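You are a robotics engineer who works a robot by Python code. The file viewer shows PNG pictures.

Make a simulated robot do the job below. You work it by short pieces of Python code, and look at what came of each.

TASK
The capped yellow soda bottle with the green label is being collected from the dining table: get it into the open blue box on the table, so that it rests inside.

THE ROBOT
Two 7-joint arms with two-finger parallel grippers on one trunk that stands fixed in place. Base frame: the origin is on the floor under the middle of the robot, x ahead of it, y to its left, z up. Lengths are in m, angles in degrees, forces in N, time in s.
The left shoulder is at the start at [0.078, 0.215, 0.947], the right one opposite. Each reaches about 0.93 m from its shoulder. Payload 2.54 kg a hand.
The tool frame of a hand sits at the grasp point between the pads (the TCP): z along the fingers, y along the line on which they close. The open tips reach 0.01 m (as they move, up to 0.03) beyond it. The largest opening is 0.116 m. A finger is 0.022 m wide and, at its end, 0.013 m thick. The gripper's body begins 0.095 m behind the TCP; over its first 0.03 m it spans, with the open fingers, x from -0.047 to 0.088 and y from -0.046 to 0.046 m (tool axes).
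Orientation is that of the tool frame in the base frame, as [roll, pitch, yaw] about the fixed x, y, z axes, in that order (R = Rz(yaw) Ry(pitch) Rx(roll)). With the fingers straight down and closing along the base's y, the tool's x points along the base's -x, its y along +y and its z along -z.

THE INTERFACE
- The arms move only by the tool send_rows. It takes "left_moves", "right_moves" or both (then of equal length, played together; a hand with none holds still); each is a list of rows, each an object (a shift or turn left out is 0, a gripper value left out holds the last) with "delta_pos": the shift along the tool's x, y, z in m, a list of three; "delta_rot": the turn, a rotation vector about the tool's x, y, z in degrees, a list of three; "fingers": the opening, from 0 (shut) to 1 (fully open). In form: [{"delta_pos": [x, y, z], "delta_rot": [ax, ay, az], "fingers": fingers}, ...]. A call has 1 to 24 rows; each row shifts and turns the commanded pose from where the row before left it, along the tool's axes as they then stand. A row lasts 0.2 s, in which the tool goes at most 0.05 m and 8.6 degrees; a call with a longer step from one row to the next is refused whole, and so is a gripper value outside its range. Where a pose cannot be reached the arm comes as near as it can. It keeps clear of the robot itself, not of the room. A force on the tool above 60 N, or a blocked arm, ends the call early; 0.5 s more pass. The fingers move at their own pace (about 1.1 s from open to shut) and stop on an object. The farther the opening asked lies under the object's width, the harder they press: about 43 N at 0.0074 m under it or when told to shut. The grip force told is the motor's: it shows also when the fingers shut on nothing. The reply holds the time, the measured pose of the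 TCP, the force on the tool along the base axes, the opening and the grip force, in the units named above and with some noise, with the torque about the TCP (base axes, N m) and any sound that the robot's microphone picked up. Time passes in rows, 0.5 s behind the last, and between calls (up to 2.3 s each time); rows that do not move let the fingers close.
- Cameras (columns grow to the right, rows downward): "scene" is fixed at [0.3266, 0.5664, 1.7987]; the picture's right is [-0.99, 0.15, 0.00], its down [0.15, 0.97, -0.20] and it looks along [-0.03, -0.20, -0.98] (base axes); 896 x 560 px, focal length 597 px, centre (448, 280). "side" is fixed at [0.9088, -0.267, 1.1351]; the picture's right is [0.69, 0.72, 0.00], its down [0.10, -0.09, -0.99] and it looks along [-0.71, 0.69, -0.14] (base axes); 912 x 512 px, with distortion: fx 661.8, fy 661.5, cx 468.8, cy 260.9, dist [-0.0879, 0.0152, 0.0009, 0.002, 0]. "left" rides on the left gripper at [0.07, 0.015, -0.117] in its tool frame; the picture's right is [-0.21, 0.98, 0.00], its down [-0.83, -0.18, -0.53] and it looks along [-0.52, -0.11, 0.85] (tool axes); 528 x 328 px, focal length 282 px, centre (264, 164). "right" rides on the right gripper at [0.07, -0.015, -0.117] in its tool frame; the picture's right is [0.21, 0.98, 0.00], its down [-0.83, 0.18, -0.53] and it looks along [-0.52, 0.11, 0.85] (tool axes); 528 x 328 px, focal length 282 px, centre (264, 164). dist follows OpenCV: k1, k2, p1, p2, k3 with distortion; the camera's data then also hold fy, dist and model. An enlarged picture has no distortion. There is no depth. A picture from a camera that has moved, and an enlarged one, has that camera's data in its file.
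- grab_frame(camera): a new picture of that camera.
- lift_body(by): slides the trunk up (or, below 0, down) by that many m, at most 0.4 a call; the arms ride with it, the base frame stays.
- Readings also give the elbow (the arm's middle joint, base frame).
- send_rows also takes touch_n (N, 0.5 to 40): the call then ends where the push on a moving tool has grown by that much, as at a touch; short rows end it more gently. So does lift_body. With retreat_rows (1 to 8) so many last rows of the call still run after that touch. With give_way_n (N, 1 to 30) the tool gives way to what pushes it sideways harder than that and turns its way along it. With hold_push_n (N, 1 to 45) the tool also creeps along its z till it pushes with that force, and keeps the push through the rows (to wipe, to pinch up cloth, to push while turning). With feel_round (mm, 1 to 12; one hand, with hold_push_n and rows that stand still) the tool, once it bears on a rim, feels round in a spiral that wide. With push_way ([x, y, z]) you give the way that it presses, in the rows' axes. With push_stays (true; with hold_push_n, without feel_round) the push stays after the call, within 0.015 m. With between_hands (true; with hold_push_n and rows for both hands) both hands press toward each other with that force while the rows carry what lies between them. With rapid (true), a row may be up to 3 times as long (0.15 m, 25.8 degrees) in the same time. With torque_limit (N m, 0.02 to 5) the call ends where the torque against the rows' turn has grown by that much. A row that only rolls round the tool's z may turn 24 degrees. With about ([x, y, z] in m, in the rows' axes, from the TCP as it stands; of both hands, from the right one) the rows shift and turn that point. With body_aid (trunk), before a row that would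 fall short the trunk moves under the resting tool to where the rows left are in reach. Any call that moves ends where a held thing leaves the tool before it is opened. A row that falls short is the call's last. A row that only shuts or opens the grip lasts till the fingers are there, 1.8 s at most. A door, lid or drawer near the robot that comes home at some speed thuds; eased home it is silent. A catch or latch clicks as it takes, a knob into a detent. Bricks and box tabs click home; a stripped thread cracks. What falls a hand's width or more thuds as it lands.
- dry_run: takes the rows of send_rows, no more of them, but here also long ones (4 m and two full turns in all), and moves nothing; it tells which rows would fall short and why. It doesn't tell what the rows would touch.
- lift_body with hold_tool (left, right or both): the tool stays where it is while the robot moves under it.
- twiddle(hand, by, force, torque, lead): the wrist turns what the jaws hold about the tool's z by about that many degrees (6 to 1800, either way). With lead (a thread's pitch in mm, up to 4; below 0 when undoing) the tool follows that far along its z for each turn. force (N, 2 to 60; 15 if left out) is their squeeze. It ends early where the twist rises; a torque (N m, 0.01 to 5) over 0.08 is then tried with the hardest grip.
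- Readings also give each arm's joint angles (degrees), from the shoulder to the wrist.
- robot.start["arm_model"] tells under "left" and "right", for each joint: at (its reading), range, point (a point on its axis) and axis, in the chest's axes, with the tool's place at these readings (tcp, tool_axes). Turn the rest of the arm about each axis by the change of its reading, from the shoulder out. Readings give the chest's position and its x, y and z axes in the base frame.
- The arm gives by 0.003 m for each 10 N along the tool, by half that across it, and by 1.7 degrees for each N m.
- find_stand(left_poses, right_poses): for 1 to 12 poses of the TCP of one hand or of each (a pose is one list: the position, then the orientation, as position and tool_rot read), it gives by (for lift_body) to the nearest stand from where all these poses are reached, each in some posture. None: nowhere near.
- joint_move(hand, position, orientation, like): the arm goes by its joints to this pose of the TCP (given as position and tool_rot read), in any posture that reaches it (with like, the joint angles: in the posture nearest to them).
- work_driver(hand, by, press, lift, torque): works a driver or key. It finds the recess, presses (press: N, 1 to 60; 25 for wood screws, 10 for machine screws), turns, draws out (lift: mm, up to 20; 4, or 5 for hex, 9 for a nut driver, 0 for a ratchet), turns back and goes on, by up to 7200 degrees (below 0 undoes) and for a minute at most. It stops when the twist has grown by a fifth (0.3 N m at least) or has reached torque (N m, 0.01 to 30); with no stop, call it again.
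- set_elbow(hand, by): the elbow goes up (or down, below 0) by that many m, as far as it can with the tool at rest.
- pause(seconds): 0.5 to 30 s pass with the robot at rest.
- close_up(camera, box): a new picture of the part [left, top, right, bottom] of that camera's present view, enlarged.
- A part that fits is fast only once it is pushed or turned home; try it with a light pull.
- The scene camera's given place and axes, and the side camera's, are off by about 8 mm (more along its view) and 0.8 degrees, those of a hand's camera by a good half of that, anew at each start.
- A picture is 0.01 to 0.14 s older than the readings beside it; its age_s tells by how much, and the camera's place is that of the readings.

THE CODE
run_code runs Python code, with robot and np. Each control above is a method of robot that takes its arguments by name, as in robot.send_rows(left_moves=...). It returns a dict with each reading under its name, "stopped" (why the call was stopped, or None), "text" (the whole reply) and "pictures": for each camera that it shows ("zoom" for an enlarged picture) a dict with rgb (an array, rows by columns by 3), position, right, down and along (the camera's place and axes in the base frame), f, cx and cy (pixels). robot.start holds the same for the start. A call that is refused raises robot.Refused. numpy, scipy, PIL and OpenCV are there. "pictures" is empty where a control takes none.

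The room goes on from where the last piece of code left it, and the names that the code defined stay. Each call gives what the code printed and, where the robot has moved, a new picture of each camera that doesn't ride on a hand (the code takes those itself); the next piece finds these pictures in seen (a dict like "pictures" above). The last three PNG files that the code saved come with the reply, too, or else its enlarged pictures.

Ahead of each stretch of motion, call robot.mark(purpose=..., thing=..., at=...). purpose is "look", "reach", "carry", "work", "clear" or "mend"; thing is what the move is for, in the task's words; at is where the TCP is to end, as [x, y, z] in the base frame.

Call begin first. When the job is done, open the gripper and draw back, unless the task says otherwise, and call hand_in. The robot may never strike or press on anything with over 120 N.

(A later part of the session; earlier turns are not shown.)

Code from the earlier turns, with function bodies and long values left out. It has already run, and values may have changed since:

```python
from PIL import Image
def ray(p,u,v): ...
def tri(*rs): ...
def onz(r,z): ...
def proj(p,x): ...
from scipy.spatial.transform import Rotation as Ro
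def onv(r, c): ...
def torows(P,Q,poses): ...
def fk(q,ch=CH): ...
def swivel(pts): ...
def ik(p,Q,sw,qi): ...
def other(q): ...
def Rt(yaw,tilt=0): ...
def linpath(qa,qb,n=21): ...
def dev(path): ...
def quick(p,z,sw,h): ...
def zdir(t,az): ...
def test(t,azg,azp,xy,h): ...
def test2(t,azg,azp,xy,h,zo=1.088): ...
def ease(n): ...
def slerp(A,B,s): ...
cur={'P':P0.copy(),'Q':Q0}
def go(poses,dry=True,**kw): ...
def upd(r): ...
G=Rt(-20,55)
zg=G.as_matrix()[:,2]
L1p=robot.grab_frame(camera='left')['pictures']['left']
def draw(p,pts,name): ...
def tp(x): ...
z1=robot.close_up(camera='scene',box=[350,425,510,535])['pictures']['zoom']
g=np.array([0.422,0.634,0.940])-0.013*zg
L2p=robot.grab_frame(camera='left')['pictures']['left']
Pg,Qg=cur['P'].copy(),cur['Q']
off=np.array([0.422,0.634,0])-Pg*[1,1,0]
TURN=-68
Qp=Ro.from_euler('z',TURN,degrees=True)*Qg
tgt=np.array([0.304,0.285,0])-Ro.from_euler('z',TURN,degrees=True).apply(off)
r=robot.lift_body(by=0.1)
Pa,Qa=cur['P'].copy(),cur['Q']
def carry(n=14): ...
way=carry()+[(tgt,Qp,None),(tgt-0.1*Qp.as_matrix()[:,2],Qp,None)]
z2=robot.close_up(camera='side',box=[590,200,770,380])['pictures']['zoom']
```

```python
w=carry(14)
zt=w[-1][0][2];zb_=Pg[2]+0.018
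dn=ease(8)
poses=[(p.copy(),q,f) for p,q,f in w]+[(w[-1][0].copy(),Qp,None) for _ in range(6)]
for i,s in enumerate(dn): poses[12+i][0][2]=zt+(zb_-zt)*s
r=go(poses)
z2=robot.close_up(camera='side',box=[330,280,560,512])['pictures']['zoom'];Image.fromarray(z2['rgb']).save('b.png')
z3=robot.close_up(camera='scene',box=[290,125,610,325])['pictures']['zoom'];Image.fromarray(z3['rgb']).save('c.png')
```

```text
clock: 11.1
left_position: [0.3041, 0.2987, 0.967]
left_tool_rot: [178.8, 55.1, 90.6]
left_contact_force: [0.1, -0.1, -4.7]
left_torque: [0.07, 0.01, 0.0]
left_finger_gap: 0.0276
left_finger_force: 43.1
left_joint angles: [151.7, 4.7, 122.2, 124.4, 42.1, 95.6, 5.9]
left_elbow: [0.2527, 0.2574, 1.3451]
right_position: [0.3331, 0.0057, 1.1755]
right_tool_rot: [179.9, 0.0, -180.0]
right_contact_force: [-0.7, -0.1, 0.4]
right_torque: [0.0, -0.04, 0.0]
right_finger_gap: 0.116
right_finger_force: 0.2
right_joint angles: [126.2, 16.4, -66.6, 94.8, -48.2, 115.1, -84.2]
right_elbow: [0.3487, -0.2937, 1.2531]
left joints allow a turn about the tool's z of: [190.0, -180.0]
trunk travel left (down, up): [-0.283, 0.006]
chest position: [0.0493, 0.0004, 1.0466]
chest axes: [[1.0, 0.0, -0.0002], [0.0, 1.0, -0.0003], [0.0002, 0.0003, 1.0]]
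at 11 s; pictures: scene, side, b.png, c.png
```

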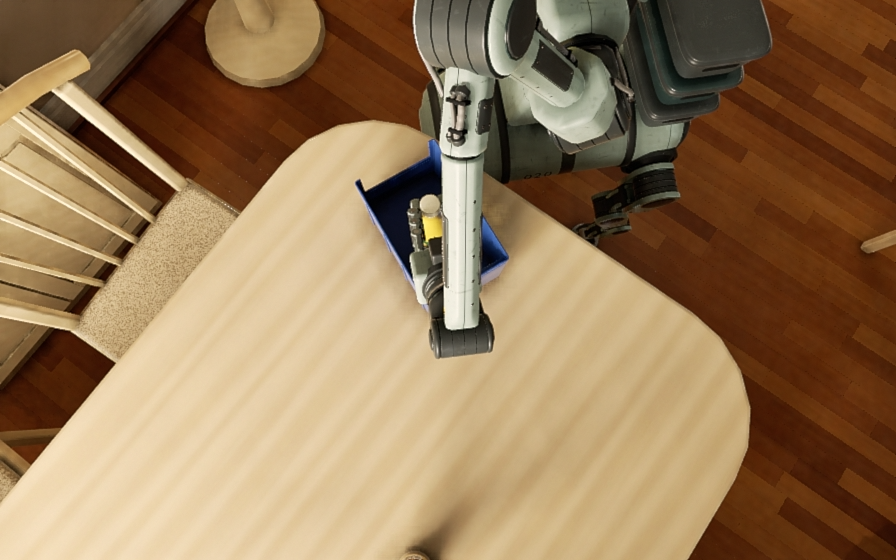

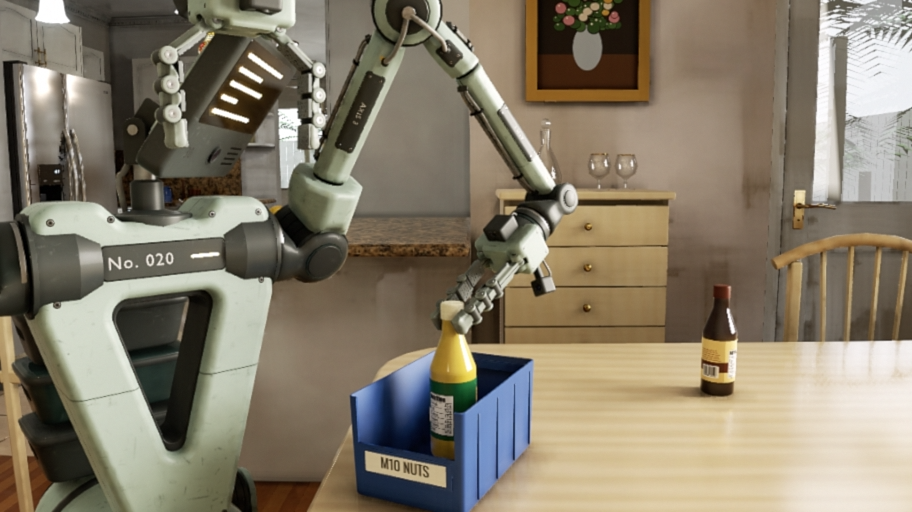

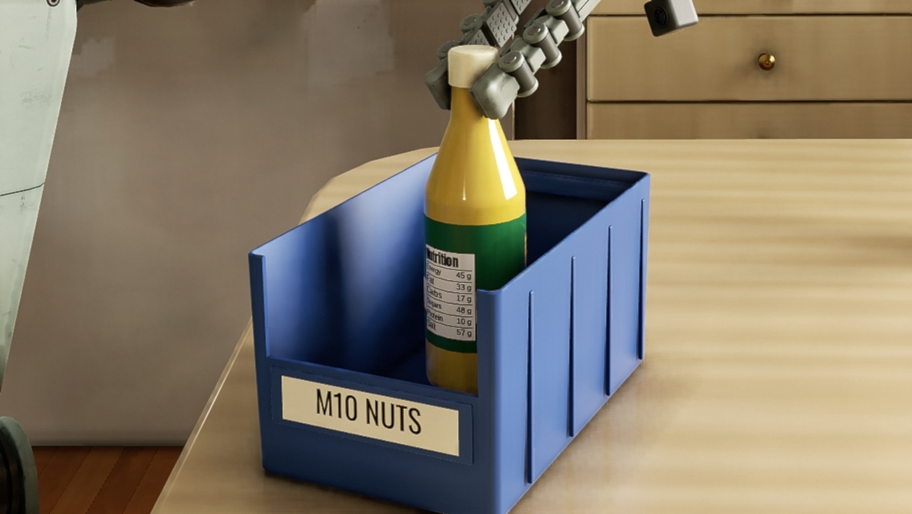

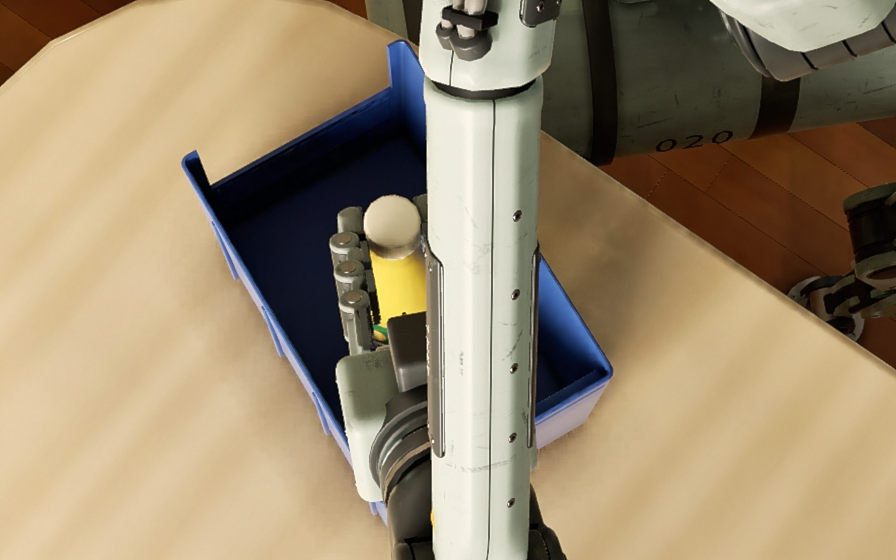

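```python
Pa,Qa=cur['P'].copy(),cur['Q']
dz=np.cumsum([0.005,0.005,0.003,0.002,0.002,0.002,0.002,0.002,0.002])
r=go([(Pa-[0,0,d],Qa,None) for d in dz],touch_n=4)
z2=robot.close_up(camera='side',box=[330,280,560,512])['pictures']['zoom'];Image.fromarray(z2['rgb']).save('b.png')
```

```text
clock: 12.8
left_position: [0.3034, 0.2989, 0.9513]
left_tool_rot: [178.9, 55.0, 90.8]
left_contact_force: [0.5, -0.8, -4.6]
left_torque: [0.01, 0.06, 0.02]
left_finger_gap: 0.0276
left_finger_force: 43.0
left_joint angles: [150.0, 6.0, 123.0, 125.0, 42.9, 93.7, 4.3]
left_elbow: [0.2601, 0.2667, 1.3398]
right_position: [0.3331, 0.0055, 1.1754]
right_tool_rot: [179.9, 0.0, -180.0]
right_contact_force: [0.2, 0.6, 0.5]
right_torque: [0.01, -0.01, -0.03]
right_finger_gap: 0.116
right_finger_force: 0.1
right_joint angles: [126.1, 16.4, -66.6, 94.8, -48.2, 115.1, -84.2]
right_elbow: [0.3487, -0.2937, 1.2531]
left joints allow a turn about the tool's z of: [190.0, -180.0]
trunk travel left (down, up): [-0.283, 0.006]
chest position: [0.0473, 0.0005, 1.0467]
chest axes: [[1.0, 0.0, -0.0002], [0.0, 1.0, 0.0], [0.0002, 0.0, 1.0]]
stopped in row 6 (left hand): the force on the tool changed by as much as was asked; the commanded pose now lies on the row's line, as far along as the tool got
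at 13 s; pictures: scene, side, b.png
```

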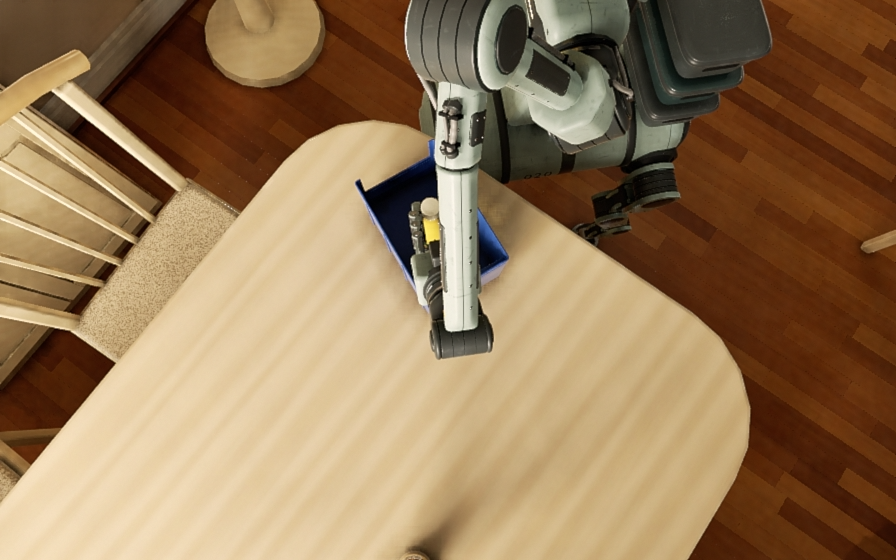

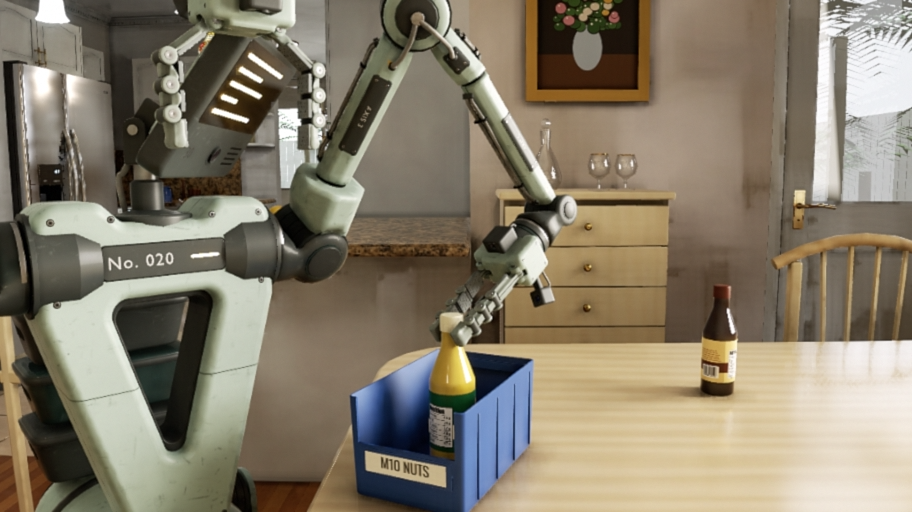

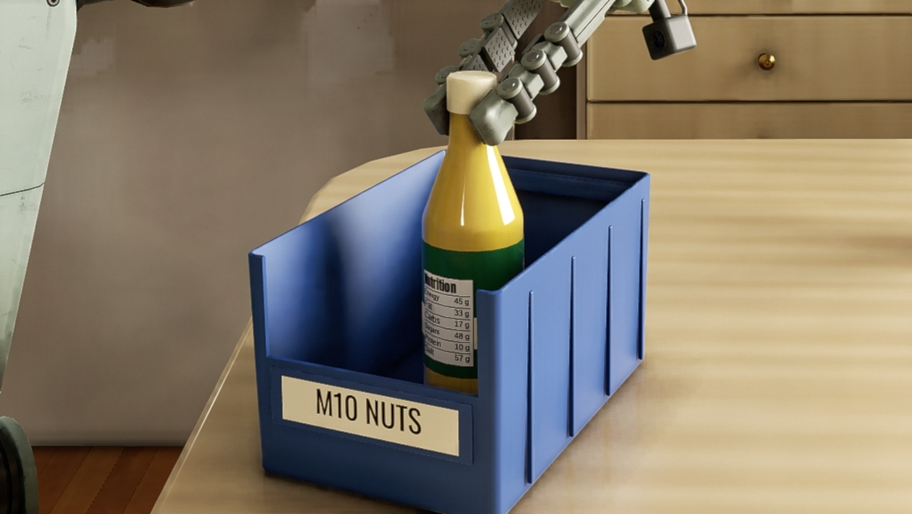

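```python
Pa,Qa=cur['P'].copy(),cur['Q']
Pb=Pa-[0,0,0.001];end=Pb-0.13*Qa.as_matrix()[:,2]+[0,0,0.01]
robot.mark(purpose='clear',thing='capped yellow soda bottle with the green label',at=[float(x) for x in end])
r=go([(Pb,Qa,None),(Pb,Qa,0.7)]+[(Pb+(end-Pb)*s,Qa,0.7+0.3*min(s,1)) for s in ease(6)])
z2=robot.close_up(camera='side',box=[330,280,560,512])['pictures']['zoom'];Image.fromarray(z2['rgb']).save('b.png')
z3=robot.close_up(camera='scene',box=[290,125,610,325])['pictures']['zoom'];Image.fromarray(z3['rgb']).save('c.png')
L3p=robot.grab_frame(camera='left')['pictures']['left'];Image.fromarray(L3p['rgb']).resize((1056,656),Image.LANCZOS).save('a.png')
```

```text
clock: 15.9
left_position: [0.2982, 0.4038, 1.0349]
left_tool_rot: [179.1, 55.2, 91.1]
left_contact_force: [-0.1, 0.5, 0.2]
left_torque: [0.0, -0.01, -0.01]
left_finger_gap: 0.1158
left_finger_force: 0.1
left_joint angles: [153.9, 12.8, 112.8, 104.5, 33.9, 110.0, 10.0]
left_elbow: [0.2322, 0.3123, 1.3454]
right_position: [0.333, 0.0055, 1.1755]
right_tool_rot: [179.9, 0.0, -180.0]
right_contact_force: [0.2, 0.0, -0.1]
right_torque: [0.01, 0.01, 0.0]
right_finger_gap: 0.116
right_finger_force: 0.1
right_joint angles: [126.1, 16.4, -66.6, 94.8, -48.2, 115.1, -84.2]
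right_elbow: [0.3487, -0.2937, 1.2531]
left joints allow a turn about the tool's z of: [190.0, -170.0]
trunk travel left (down, up): [-0.283, 0.006]
chest position: [0.0472, 0.0005, 1.0468]
chest axes: [[1.0, 0.0, -0.0001], [0.0, 1.0, 0.0001], [0.0001, -0.0001, 1.0]]
at 16 s; pictures: scene, side, b.png, c.png, a.png
```

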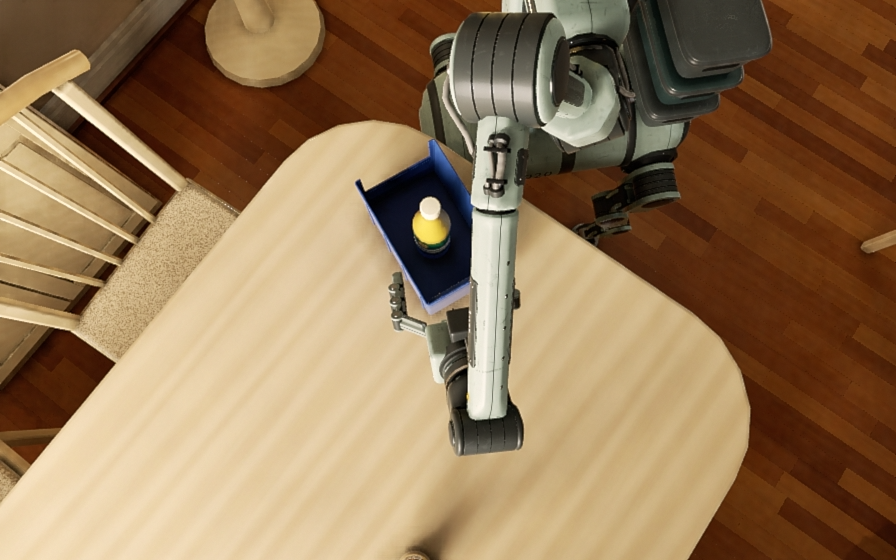

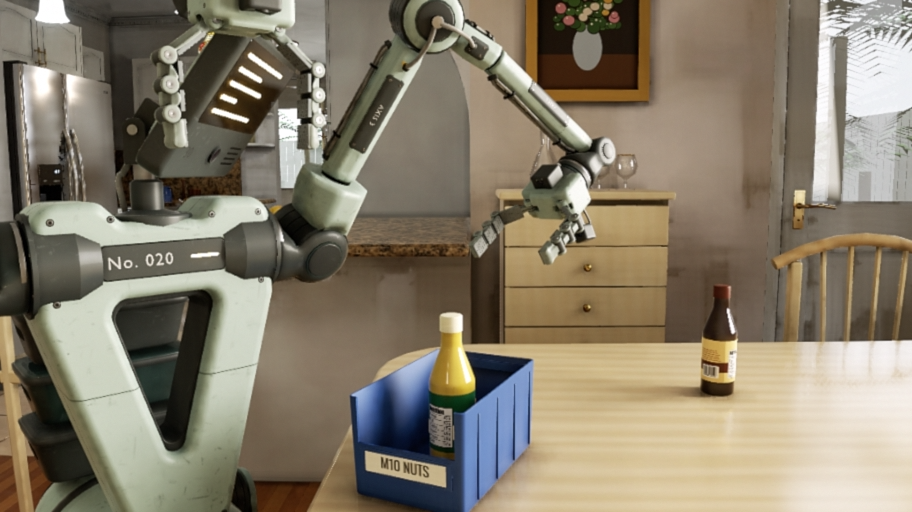

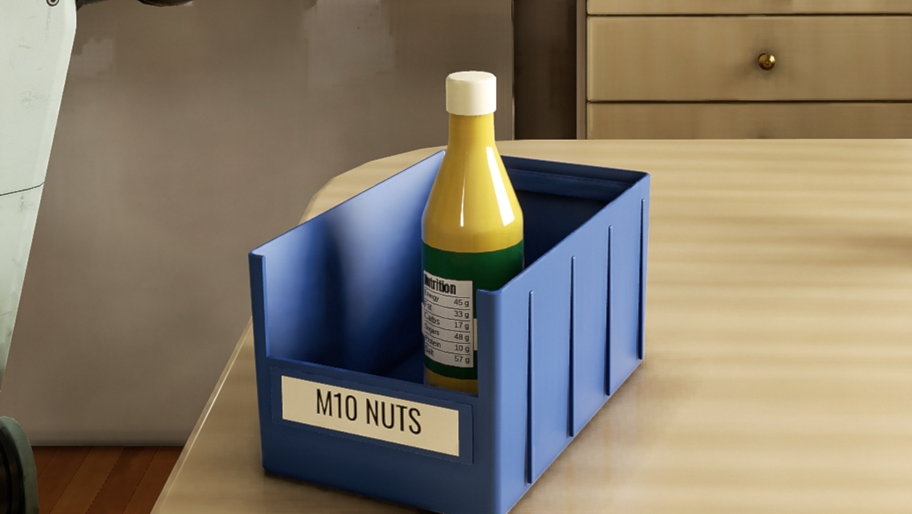

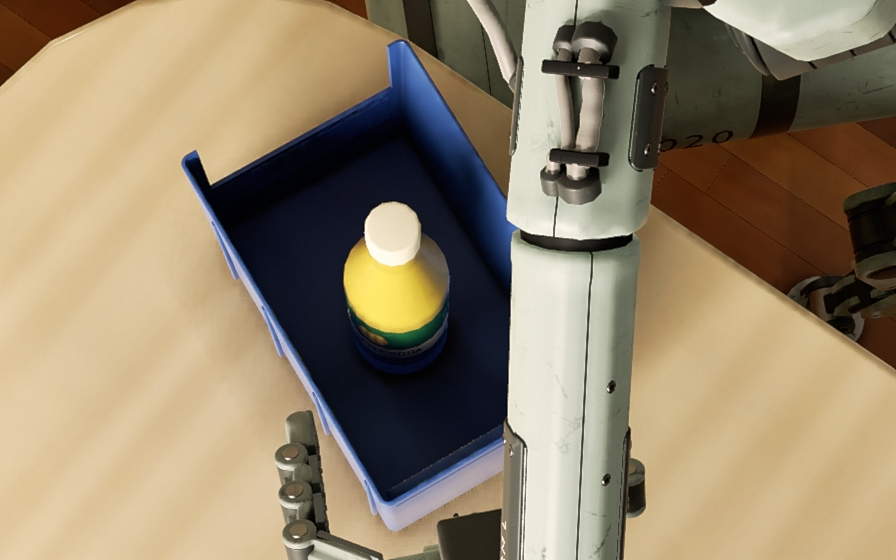

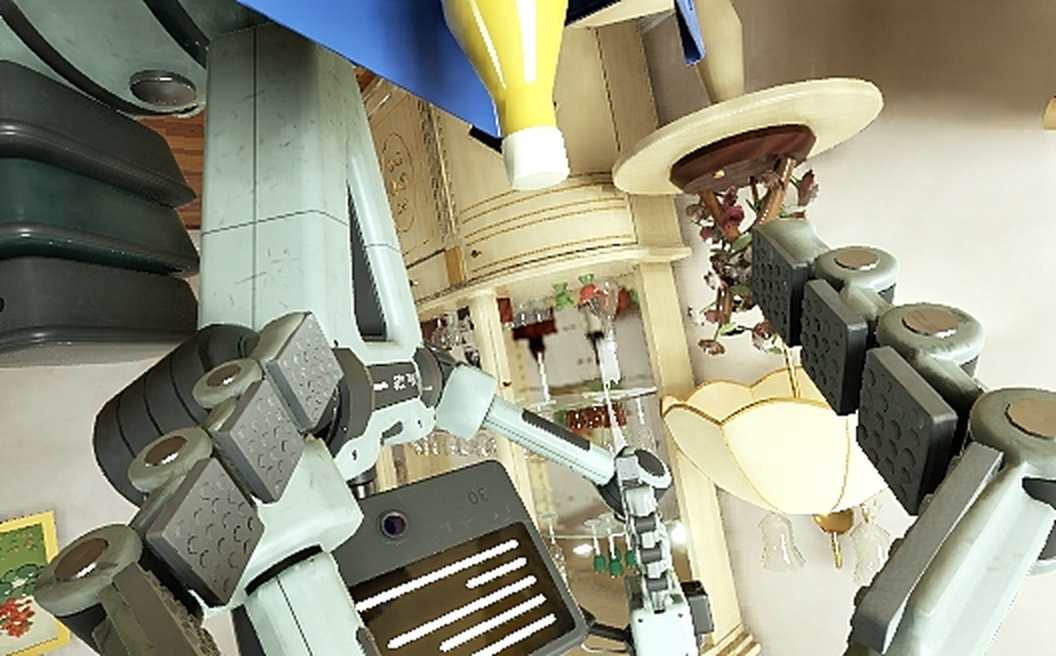

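Request:
hand_in()

```text
Handed in.
```

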